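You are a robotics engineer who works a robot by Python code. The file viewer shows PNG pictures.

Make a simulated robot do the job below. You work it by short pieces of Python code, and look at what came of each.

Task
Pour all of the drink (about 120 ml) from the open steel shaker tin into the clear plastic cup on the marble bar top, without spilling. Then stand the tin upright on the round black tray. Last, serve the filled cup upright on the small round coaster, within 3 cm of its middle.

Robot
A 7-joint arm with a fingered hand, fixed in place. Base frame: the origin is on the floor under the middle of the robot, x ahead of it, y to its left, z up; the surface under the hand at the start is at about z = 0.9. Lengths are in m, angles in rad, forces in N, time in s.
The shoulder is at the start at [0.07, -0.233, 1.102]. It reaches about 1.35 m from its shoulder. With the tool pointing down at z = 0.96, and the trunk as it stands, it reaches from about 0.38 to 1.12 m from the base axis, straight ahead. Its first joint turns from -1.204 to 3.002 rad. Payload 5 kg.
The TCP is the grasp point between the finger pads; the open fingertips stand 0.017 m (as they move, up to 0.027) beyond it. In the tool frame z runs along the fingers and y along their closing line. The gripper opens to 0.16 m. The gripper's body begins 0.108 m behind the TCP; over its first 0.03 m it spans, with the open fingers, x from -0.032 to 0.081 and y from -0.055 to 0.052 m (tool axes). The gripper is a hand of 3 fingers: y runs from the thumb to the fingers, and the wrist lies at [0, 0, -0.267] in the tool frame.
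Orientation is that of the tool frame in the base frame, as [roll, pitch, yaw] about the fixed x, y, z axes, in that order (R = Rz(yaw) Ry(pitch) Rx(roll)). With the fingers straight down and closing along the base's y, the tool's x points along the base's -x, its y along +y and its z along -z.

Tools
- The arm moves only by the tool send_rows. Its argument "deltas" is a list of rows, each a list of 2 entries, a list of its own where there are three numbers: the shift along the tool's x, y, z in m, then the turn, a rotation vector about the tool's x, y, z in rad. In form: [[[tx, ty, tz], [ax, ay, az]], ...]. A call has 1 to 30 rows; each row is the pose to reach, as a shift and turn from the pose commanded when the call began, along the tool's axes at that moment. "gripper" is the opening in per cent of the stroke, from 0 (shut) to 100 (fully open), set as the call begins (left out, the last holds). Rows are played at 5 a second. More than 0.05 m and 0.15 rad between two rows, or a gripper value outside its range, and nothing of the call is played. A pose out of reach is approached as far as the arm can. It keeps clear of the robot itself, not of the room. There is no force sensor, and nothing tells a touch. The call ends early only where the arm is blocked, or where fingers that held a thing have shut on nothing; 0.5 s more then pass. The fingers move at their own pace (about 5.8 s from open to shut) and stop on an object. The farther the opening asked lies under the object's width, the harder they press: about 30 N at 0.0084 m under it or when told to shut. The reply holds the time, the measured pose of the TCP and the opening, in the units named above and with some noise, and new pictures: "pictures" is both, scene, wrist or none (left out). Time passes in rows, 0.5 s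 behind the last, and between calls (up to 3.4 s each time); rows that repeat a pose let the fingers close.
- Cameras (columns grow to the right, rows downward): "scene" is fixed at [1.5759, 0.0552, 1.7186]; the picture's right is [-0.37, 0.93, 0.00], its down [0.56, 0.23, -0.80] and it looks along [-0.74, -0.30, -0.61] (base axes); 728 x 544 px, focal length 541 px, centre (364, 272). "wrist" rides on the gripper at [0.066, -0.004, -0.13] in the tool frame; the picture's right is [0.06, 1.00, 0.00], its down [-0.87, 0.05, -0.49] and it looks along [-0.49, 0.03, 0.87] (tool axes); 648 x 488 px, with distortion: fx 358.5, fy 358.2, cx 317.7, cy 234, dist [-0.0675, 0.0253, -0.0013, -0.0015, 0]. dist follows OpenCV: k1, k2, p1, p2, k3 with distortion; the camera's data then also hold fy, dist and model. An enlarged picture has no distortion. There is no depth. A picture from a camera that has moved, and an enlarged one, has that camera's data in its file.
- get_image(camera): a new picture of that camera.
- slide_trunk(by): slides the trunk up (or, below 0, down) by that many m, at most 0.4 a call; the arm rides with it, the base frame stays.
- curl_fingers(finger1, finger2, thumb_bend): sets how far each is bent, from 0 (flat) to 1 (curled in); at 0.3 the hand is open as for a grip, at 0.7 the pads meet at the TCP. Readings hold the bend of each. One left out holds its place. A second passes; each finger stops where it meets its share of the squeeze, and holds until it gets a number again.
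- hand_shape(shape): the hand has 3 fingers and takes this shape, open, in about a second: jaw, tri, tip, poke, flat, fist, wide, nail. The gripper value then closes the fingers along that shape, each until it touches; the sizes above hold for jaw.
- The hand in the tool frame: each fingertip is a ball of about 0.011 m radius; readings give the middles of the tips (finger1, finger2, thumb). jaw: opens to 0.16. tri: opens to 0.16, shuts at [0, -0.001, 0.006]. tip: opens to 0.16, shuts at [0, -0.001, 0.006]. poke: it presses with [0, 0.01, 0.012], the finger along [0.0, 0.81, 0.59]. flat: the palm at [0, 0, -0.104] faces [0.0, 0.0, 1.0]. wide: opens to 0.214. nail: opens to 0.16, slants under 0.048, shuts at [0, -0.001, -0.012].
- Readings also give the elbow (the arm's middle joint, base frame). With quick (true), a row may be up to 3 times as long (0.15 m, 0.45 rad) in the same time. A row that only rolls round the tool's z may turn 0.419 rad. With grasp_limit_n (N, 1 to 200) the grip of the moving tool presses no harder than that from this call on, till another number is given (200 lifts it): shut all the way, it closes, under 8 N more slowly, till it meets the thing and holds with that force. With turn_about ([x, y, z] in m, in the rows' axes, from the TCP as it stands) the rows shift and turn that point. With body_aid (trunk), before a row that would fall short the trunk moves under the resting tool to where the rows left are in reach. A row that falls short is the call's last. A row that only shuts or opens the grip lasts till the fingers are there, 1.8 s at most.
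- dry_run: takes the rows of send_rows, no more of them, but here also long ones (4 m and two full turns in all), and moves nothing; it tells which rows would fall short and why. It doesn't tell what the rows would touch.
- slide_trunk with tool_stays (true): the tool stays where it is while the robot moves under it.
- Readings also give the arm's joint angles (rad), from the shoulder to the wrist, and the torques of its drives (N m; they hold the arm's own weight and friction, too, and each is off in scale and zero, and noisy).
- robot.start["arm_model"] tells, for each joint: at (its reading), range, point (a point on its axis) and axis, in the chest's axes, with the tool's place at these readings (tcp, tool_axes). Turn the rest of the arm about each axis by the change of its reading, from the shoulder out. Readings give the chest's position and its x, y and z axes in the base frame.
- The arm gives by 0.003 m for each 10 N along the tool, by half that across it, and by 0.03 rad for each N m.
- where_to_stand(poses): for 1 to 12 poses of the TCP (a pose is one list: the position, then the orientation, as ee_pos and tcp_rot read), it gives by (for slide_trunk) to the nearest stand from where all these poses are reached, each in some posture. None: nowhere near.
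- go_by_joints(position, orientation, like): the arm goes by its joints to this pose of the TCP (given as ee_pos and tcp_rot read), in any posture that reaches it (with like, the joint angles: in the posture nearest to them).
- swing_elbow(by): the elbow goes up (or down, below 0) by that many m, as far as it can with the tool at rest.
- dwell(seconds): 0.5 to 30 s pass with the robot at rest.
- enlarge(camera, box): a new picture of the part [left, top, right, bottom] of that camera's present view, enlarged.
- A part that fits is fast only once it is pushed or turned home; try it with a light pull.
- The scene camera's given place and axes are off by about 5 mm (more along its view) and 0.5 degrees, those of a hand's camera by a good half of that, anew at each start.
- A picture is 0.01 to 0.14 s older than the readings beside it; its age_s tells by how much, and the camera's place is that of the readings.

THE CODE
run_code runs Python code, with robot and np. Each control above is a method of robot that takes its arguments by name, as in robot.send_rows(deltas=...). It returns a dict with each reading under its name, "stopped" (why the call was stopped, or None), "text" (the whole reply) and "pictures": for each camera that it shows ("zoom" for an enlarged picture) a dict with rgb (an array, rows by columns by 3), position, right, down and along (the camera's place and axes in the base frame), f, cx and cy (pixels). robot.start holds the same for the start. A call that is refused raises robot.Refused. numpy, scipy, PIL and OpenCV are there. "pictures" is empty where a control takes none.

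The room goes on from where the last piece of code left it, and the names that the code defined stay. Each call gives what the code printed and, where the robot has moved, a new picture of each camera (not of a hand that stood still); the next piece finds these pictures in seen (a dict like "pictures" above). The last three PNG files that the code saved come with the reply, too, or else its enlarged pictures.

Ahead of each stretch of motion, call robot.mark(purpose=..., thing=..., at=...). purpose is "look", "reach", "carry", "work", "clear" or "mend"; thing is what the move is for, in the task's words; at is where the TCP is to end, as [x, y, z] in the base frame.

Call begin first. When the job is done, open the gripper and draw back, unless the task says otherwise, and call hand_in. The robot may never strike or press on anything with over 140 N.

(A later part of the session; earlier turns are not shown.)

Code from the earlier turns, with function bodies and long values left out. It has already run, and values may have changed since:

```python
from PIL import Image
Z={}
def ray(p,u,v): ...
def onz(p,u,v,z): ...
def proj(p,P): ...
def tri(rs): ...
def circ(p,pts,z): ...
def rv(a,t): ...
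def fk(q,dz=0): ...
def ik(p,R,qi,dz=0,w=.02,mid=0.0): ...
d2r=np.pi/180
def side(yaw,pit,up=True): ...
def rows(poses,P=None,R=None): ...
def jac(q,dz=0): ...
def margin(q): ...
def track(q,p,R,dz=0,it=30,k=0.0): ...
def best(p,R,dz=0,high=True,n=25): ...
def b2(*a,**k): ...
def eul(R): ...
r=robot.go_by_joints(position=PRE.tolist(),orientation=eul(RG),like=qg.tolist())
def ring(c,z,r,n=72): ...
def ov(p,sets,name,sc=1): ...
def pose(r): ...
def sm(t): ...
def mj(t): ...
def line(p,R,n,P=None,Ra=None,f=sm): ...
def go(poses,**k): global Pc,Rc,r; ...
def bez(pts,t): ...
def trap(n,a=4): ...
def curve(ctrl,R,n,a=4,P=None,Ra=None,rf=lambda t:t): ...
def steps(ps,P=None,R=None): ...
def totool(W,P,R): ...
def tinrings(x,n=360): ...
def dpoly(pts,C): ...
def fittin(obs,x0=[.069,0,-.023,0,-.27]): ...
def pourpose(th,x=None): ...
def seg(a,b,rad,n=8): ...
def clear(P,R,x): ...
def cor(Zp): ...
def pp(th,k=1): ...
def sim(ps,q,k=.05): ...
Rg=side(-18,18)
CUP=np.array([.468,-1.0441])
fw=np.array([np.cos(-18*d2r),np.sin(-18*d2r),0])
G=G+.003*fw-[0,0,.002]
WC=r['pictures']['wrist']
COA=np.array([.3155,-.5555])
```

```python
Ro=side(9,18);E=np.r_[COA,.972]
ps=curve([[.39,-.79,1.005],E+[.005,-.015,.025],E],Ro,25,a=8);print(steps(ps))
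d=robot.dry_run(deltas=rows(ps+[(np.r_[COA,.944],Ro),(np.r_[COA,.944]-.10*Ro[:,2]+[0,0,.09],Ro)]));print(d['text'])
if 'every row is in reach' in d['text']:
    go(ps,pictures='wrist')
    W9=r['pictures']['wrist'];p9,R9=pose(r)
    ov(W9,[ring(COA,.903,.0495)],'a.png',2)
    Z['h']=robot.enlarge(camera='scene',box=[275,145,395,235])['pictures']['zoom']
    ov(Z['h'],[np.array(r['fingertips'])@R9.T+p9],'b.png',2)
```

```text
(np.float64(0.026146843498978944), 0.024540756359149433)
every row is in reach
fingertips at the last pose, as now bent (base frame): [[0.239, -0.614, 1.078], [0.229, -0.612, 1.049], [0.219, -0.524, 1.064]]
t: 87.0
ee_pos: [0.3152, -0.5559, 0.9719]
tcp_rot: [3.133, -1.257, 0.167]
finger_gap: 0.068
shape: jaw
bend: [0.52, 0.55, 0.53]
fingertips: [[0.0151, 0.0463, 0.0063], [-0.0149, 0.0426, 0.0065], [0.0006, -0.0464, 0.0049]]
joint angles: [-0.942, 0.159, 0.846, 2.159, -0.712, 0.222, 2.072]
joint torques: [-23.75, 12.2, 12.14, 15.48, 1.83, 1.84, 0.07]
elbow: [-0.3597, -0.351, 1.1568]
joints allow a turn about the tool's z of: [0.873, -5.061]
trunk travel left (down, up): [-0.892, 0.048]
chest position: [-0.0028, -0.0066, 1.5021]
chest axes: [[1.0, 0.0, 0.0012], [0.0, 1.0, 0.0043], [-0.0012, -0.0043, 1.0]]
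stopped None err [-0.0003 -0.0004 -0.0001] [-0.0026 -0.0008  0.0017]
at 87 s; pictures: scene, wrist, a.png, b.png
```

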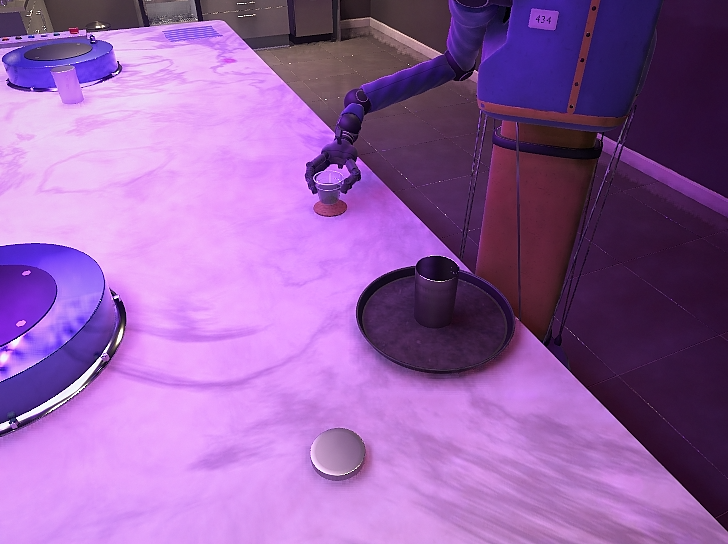

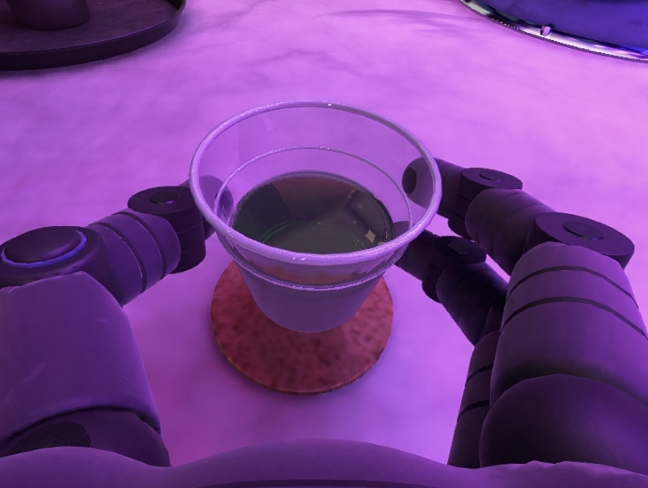

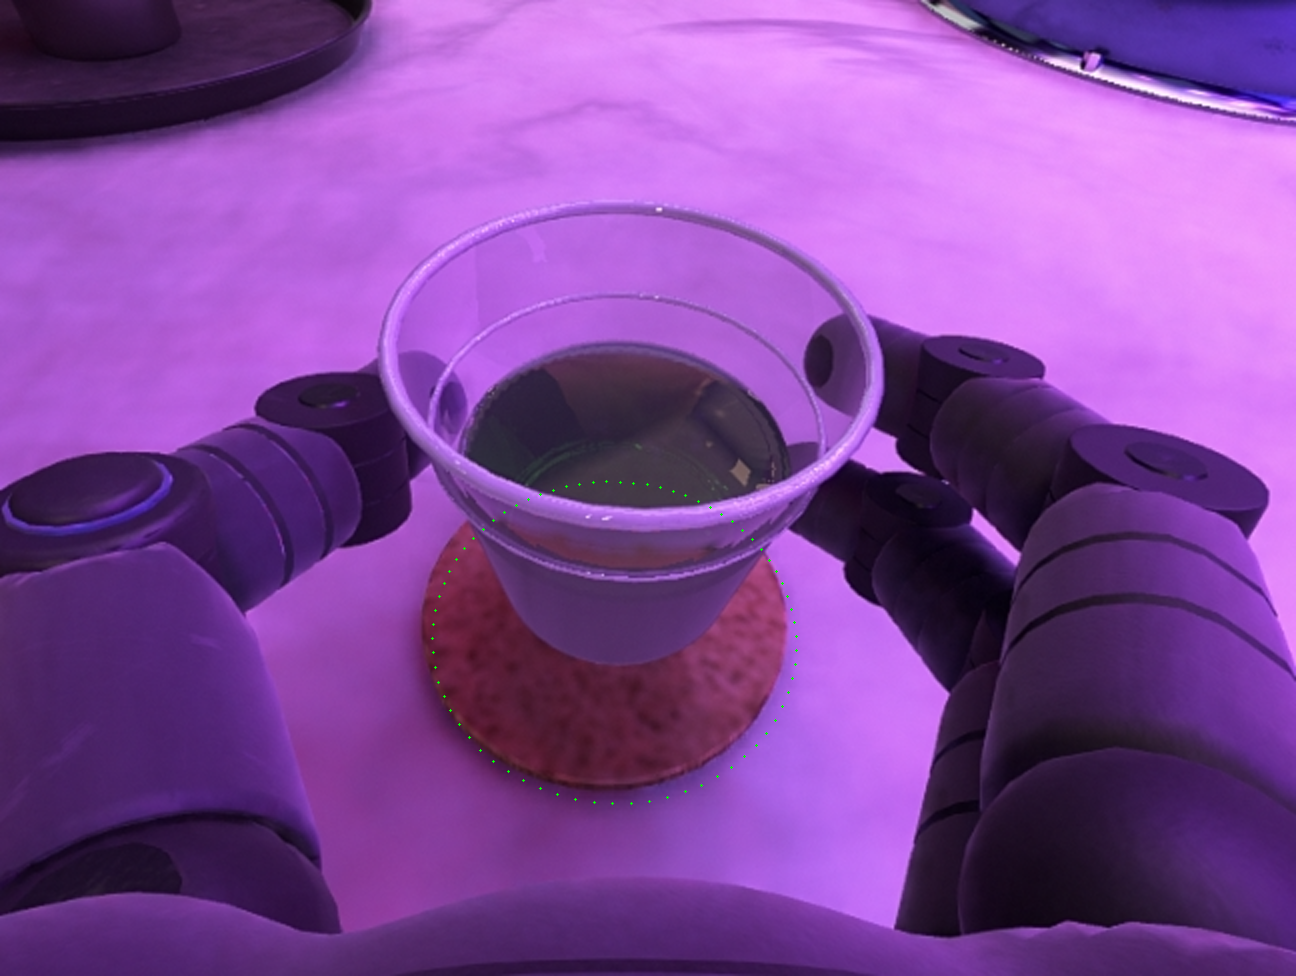

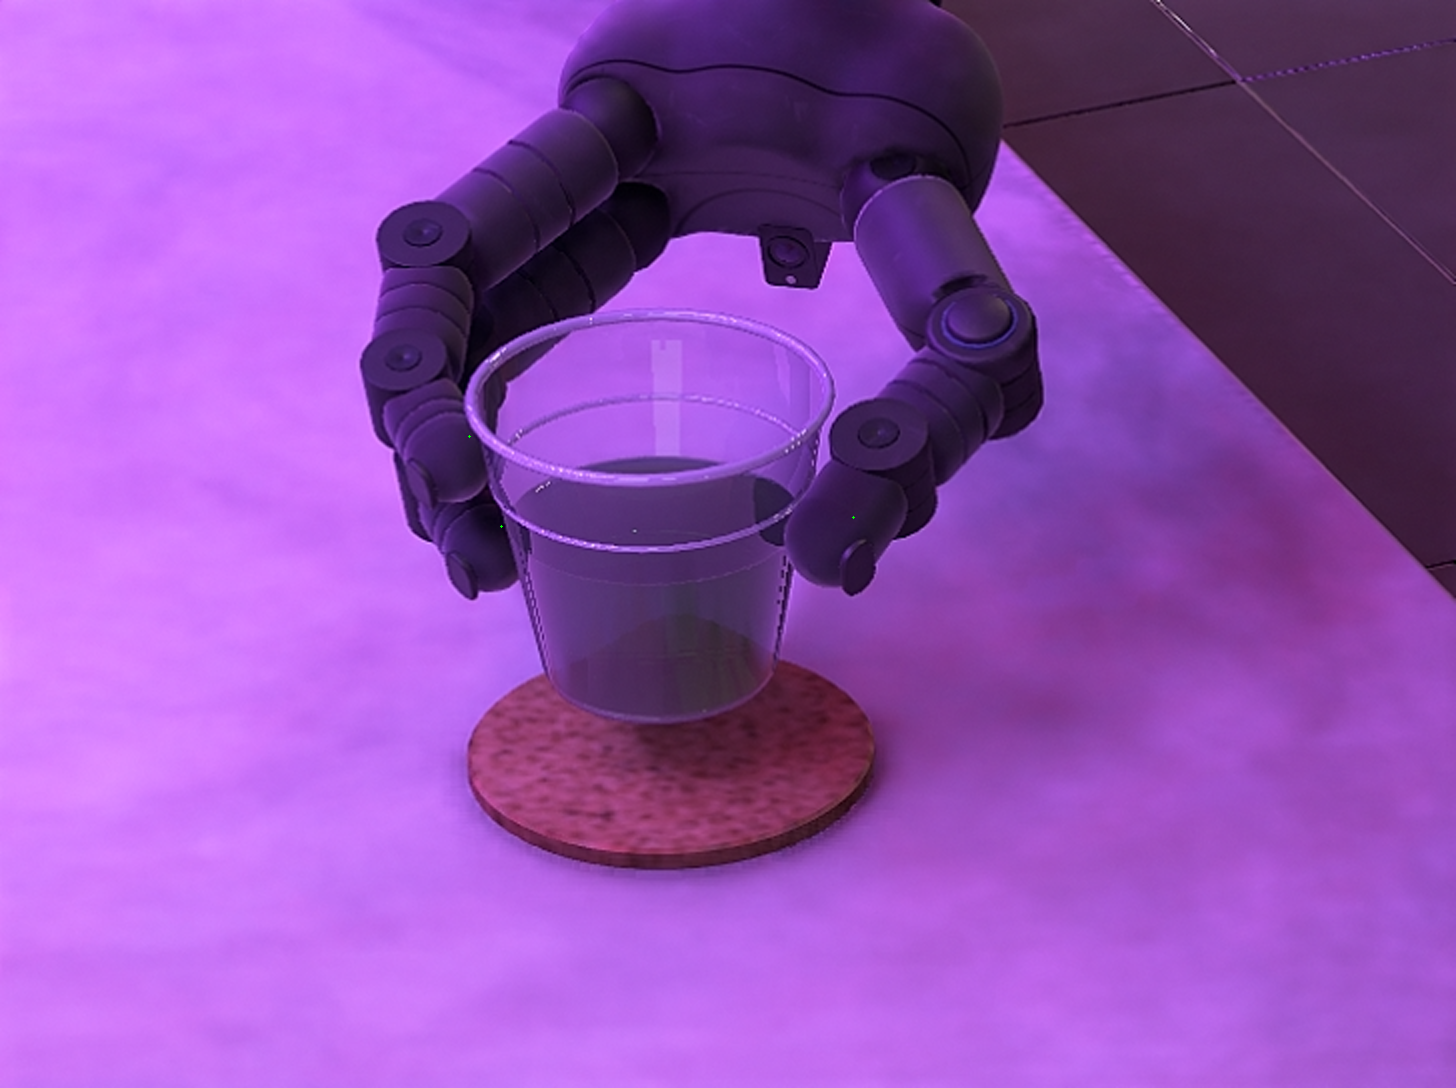

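```python
cw=np.array([(424,620),(440,555),(450,710),(520,767),(600,784),(700,762),(765,700),(787,625),(775,570)])/2
cs=np.array([(468,755),(510,692),(540,828),(665,854),(800,820),(874,745),(830,683)])/2
rw=np.array([(378,355),(450,248),(620,201),(800,253),(885,375),(800,493),(630,529),(460,475)])/2
rs=np.array([(465,400),(530,332),(650,309),(780,331),(836,390),(780,455),(650,485),(520,461)])/2
bw=np.array([(530,622),(570,655),(620,665),(670,655),(710,628)])/2
bs=np.array([(550,680),(590,714),(660,727),(730,712),(770,680)])/2
for z in (.998,1.001,1.004):print('rim',z,circ(W9,rw,z),circ(Z['h'],rs,z))
for z in (.928,.931,.934):print('base',z,circ(W9,bw,z),circ(Z['h'],bs,z))
for z in (.9,.903,.906,.909):print('coaster',z,circ(W9,cw,z),circ(Z['h'],cs,z))
```

```text
rim 0.998 (array([ 0.3186, -0.5545,  0.045 ]), np.float64(0.0015)) (array([ 0.3215, -0.5571,  0.044 ]), np.float64(0.0008))
rim 1.001 (array([ 0.3146, -0.555 ,  0.0433]), np.float64(0.0014)) (array([ 0.3267, -0.5545,  0.0438]), np.float64(0.0008))
rim 1.004 (array([ 0.3105, -0.5555,  0.0416]), np.float64(0.0014)) (array([ 0.3319, -0.552 ,  0.0437]), np.float64(0.0008))
base 0.928 (array([ 0.3151, -0.5556,  0.0268]), np.float64(0.0003)) (array([ 0.3282, -0.5541,  0.0269]), np.float64(0.0004))
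base 0.931 (array([ 0.313 , -0.5558,  0.0262]), np.float64(0.0003)) (array([ 0.3329, -0.5518,  0.0268]), np.float64(0.0004))
base 0.934 (array([ 0.3109, -0.5561,  0.0257]), np.float64(0.0003)) (array([ 0.3377, -0.5495,  0.0267]), np.float64(0.0004))
coaster 0.9 (array([ 0.3219, -0.5517,  0.0512]), np.float64(0.0005)) (array([ 0.3174, -0.5578,  0.0493]), np.float64(0.0013))
coaster 0.903 (array([ 0.32  , -0.552 ,  0.0504]), np.float64(0.0005)) (array([ 0.322 , -0.5555,  0.0491]), np.float64(0.0013))
coaster 0.906 (array([ 0.3182, -0.5522,  0.0495]), np.float64(0.0004)) (array([ 0.3266, -0.5533,  0.0489]), np.float64(0.0013))
coaster 0.909 (array([ 0.3163, -0.5525,  0.0486]), np.float64(0.0004)) (array([ 0.3312, -0.551 ,  0.0488]), np.float64(0.0013))
at 87 s; pictures: none, as the robot has not moved
```

```python
E=np.r_[COA+[.002,.0025],.9472]
robot.mark(purpose='carry',thing='filled cup to the small round coaster',at=E.tolist())
go(line(E,Ro,9,f=lambda t:1-(1-sm(t))**1.4),pictures='wrist')
Image.fromarray(np.hstack([W9['rgb'][70:400,150:480],r['pictures']['wrist']['rgb'][70:400,150:480]])).resize((1320,660),Image.BICUBIC).save('a.png')
Z['h']=robot.enlarge(camera='scene',box=[275,145,395,235])['pictures']['zoom'];ov(Z['h'],[],'b.png',2)
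```

```text
t: 89.1
ee_pos: [0.3179, -0.5533, 0.9482]
tcp_rot: [3.129, -1.256, 0.169]
finger_gap: 0.0674
shape: jaw
bend: [0.52, 0.55, 0.53]
fingertips: [[0.0151, 0.0463, 0.0063], [-0.0146, 0.0402, 0.0061], [0.0006, -0.0464, 0.0049]]
joint angles: [-0.927, 0.154, 0.817, 2.124, -0.707, 0.225, 2.03]
joint torques: [-24.3, 10.68, 9.81, 14.17, 0.82, 0.97, 0.04]
elbow: [-0.3536, -0.3466, 1.1515]
joints allow a turn about the tool's z of: [1.047, -5.061]
trunk travel left (down, up): [-0.892, 0.048]
chest position: [-0.003, -0.0064, 1.5021]
chest axes: [[1.0, 0.0, 0.0014], [0.0, 1.0, 0.0041], [-0.0014, -0.0041, 1.0]]
stopped None err [ 0.0004 -0.0003  0.001 ] [-0.0039 -0.     -0.0001]
at 89 s; pictures: scene, wrist, a.png, b.png
```

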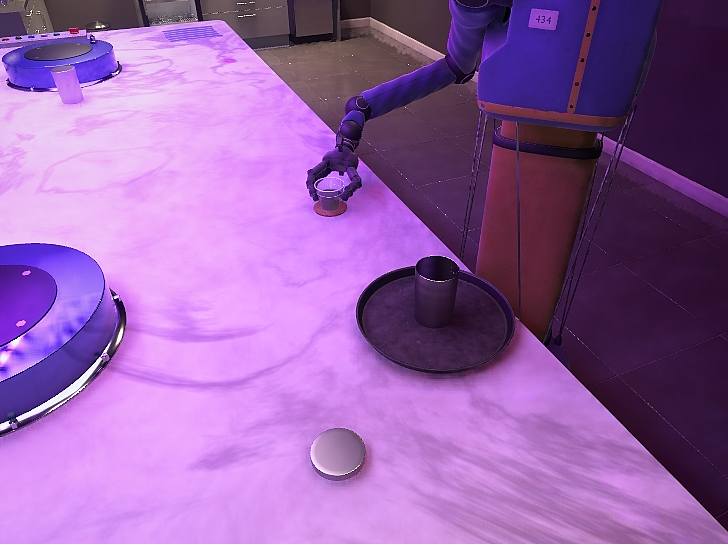

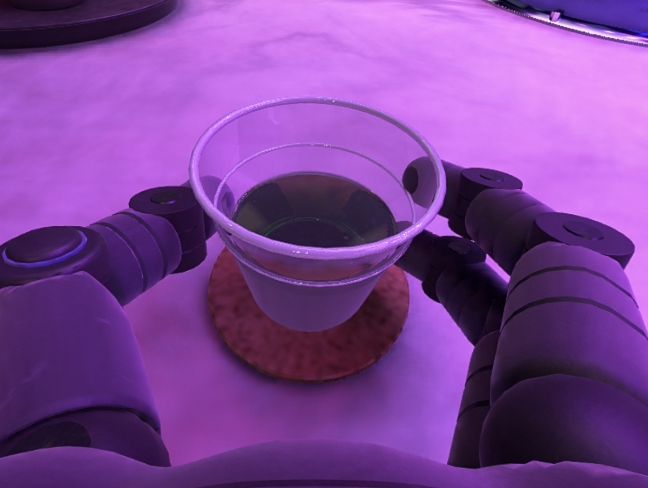

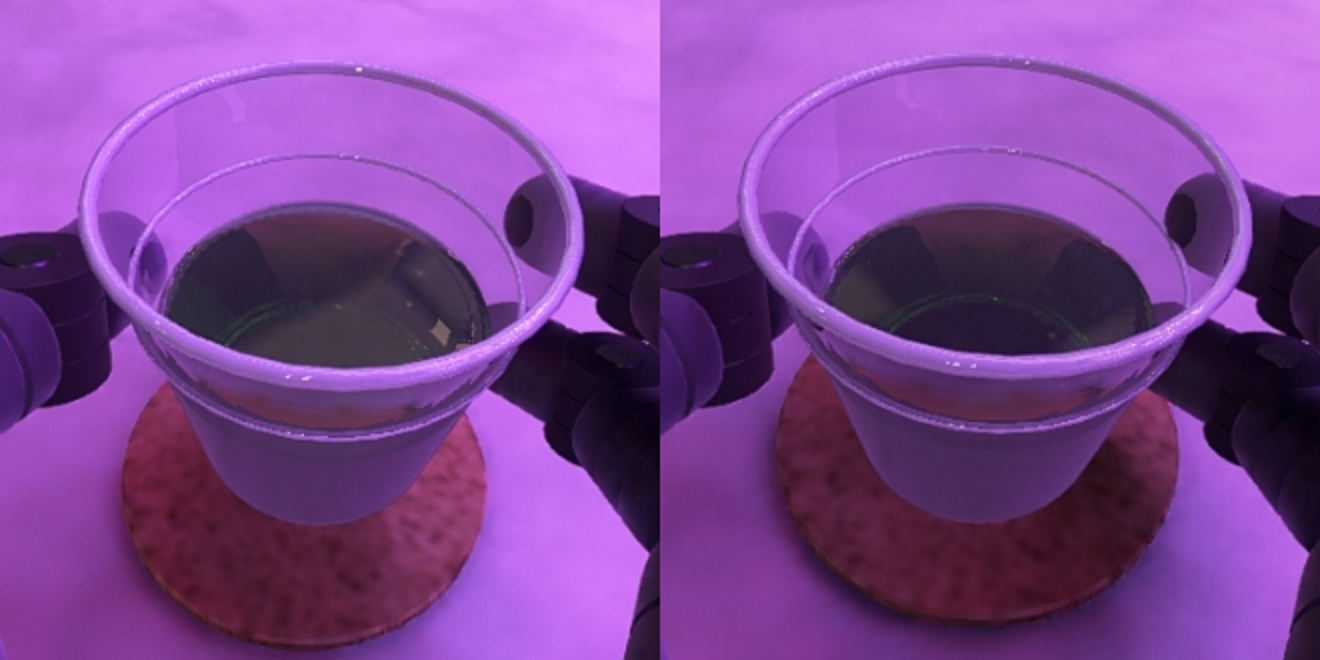

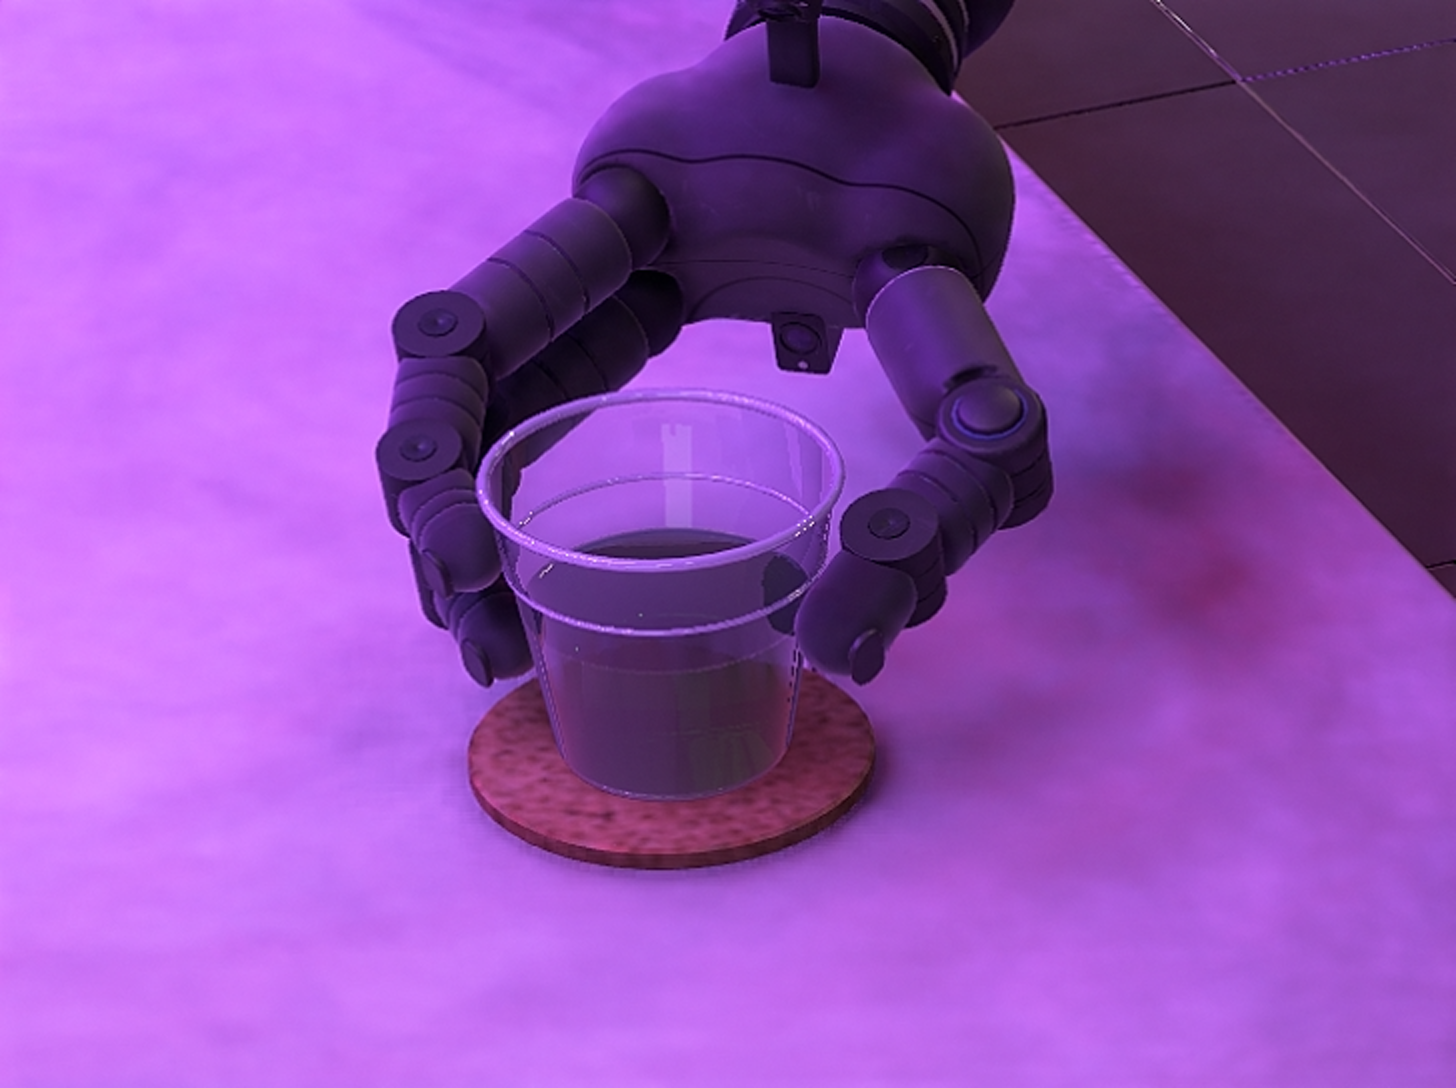

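```python
F=E-.11*Ro[:,2]+[0,-.01,.10]
robot.mark(purpose='clear',thing='filled cup on the small round coaster',at=F.tolist())
go([(E,Ro)]*7,gripper=100)
if r['finger_gap']>.108:
    ps=curve([E-.075*Ro[:,2]+[0,0,.015],F],Ro,10,a=4)
    go(ps)
for n,b in dict(a=[285,165,375,230],b=[340,235,530,385],c=[100,150,240,250]).items():
    Z[n]=robot.enlarge(camera='scene',box=b)['pictures']['zoom'];Image.fromarray(Z[n]['rgb']).save(n+'.png')
```

```text
t: 92.1
ee_pos: [0.3172, -0.5528, 0.9488]
tcp_rot: [3.133, -1.255, 0.164]
finger_gap: 0.159
shape: jaw
bend: [0.3, 0.3, 0.31]
fingertips: [[0.0147, 0.091, 0.0068], [-0.0158, 0.0909, 0.0057], [0.0001, -0.0922, 0.0043]]
joint angles: [-0.925, 0.154, 0.815, 2.122, -0.707, 0.225, 2.03]
joint torques: [-23.18, 11.71, 11.14, 14.79, 1.46, 1.56, 0.0]
elbow: [-0.3536, -0.3466, 1.1515]
joints allow a turn about the tool's z of: [1.047, -5.061]
trunk travel left (down, up): [-0.892, 0.048]
chest position: [-0.0029, -0.0064, 1.5021]
chest axes: [[1.0, 0.0, 0.0013], [0.0, 1.0, 0.0042], [-0.0013, -0.0042, 1.0]]
stopped None err [-0.0003  0.0002  0.0016] [-0.0029  0.0012 -0.0012]
t: 94.6
ee_pos: [0.2133, -0.5806, 1.0818]
tcp_rot: [3.135, -1.255, 0.163]
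finger_gap: 0.159
shape: jaw
bend: [0.3, 0.3, 0.31]
fingertips: [[0.0147, 0.091, 0.0068], [-0.0158, 0.0909, 0.0057], [0.0001, -0.0922, 0.0043]]
joint angles: [-0.904, 0.005, 1.288, 2.267, -1.103, 0.367, 2.178]
joint torques: [-27.92, 9.55, 12.27, 11.76, 1.91, 1.46, 0.04]
elbow: [-0.3635, -0.2728, 1.1466]
joints allow a turn about the tool's z of: [0.698, -5.236]
trunk travel left (down, up): [-0.892, 0.048]
chest position: [-0.0036, -0.0062, 1.5011]
chest axes: [[1.0, -0.0001, 0.0017], [0.0, 1.0, 0.004], [-0.0017, -0.004, 1.0]]
stopped None err [-0.0009 -0.0012  0.0006] [-0.0023  0.0013 -0.0003]
at 95 s; pictures: scene, wrist, a.png, b.png, c.png
```

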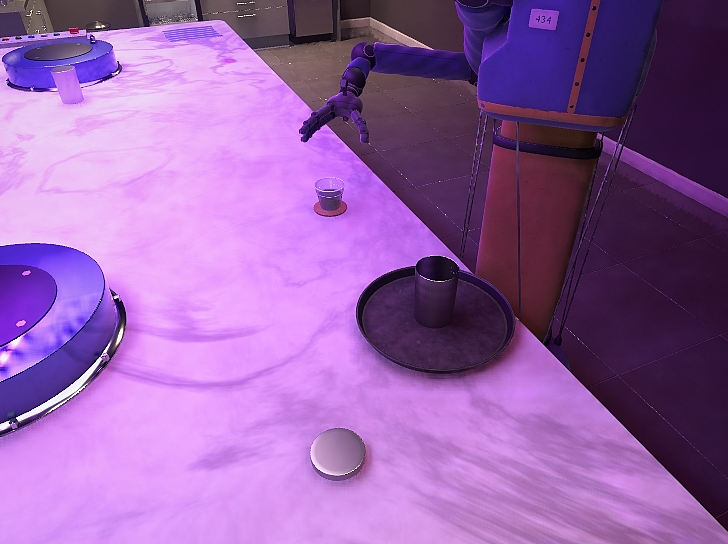

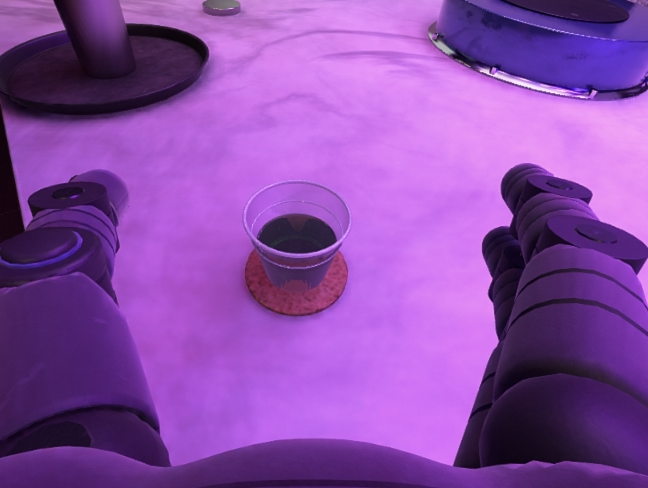

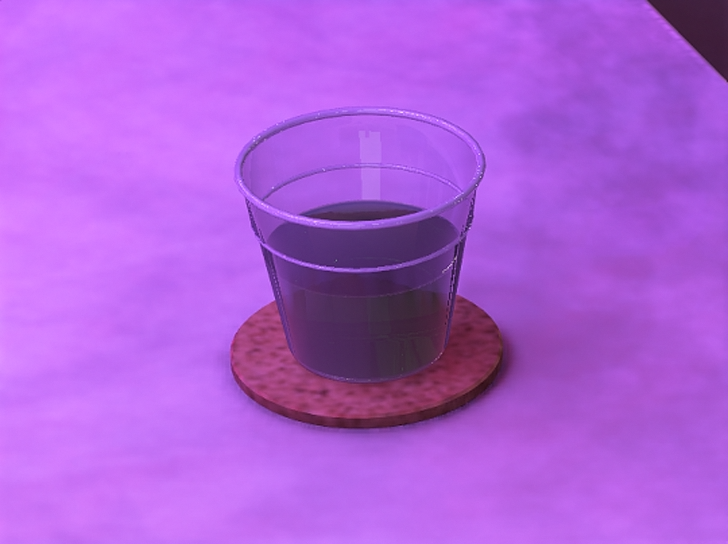

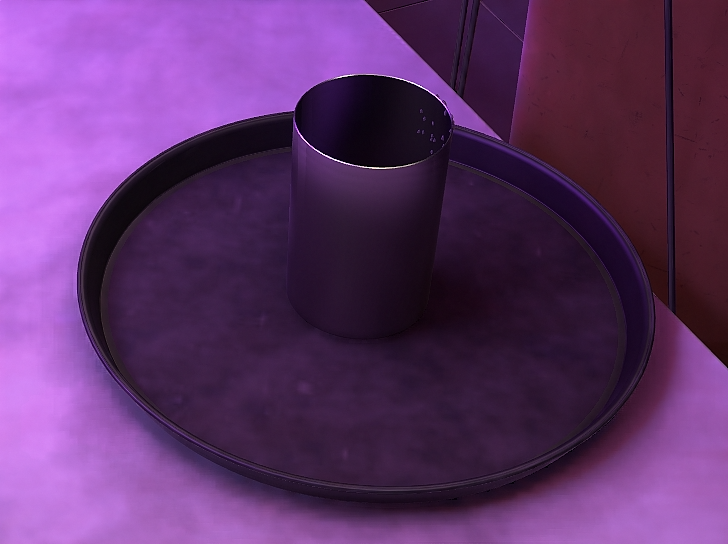

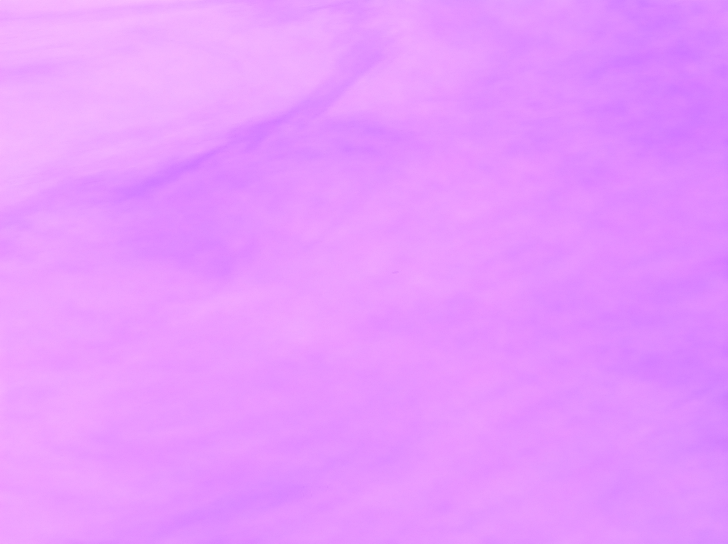

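```python
a=circ(Z['a'],[(230,355),(255,313),(280,401),(365,418),(460,397),(503,345),(475,305)],.903)[0]
b=circ(Z['a'],[(295,360),(325,377),(365,383),(410,376),(440,356)],.903)[0]
c=circ(Z['a'],[(234,174),(290,119),(360,106),(440,118),(486,164),(440,214),(360,231),(280,218)],.973)[0]
print(a,b,c,np.linalg.norm(a[:2]-b[:2]),np.linalg.norm(a[:2]-c[:2]))
```

```text
[ 0.3218 -0.555   0.0494] [ 0.3191 -0.5561  0.0285] [ 0.3156 -0.5578  0.0459] 0.002915475947422628 0.006802940540677929
at 95 s; pictures: none, as the robot has not moved
```

Request:
hand_in()

```text
Handed in.
```

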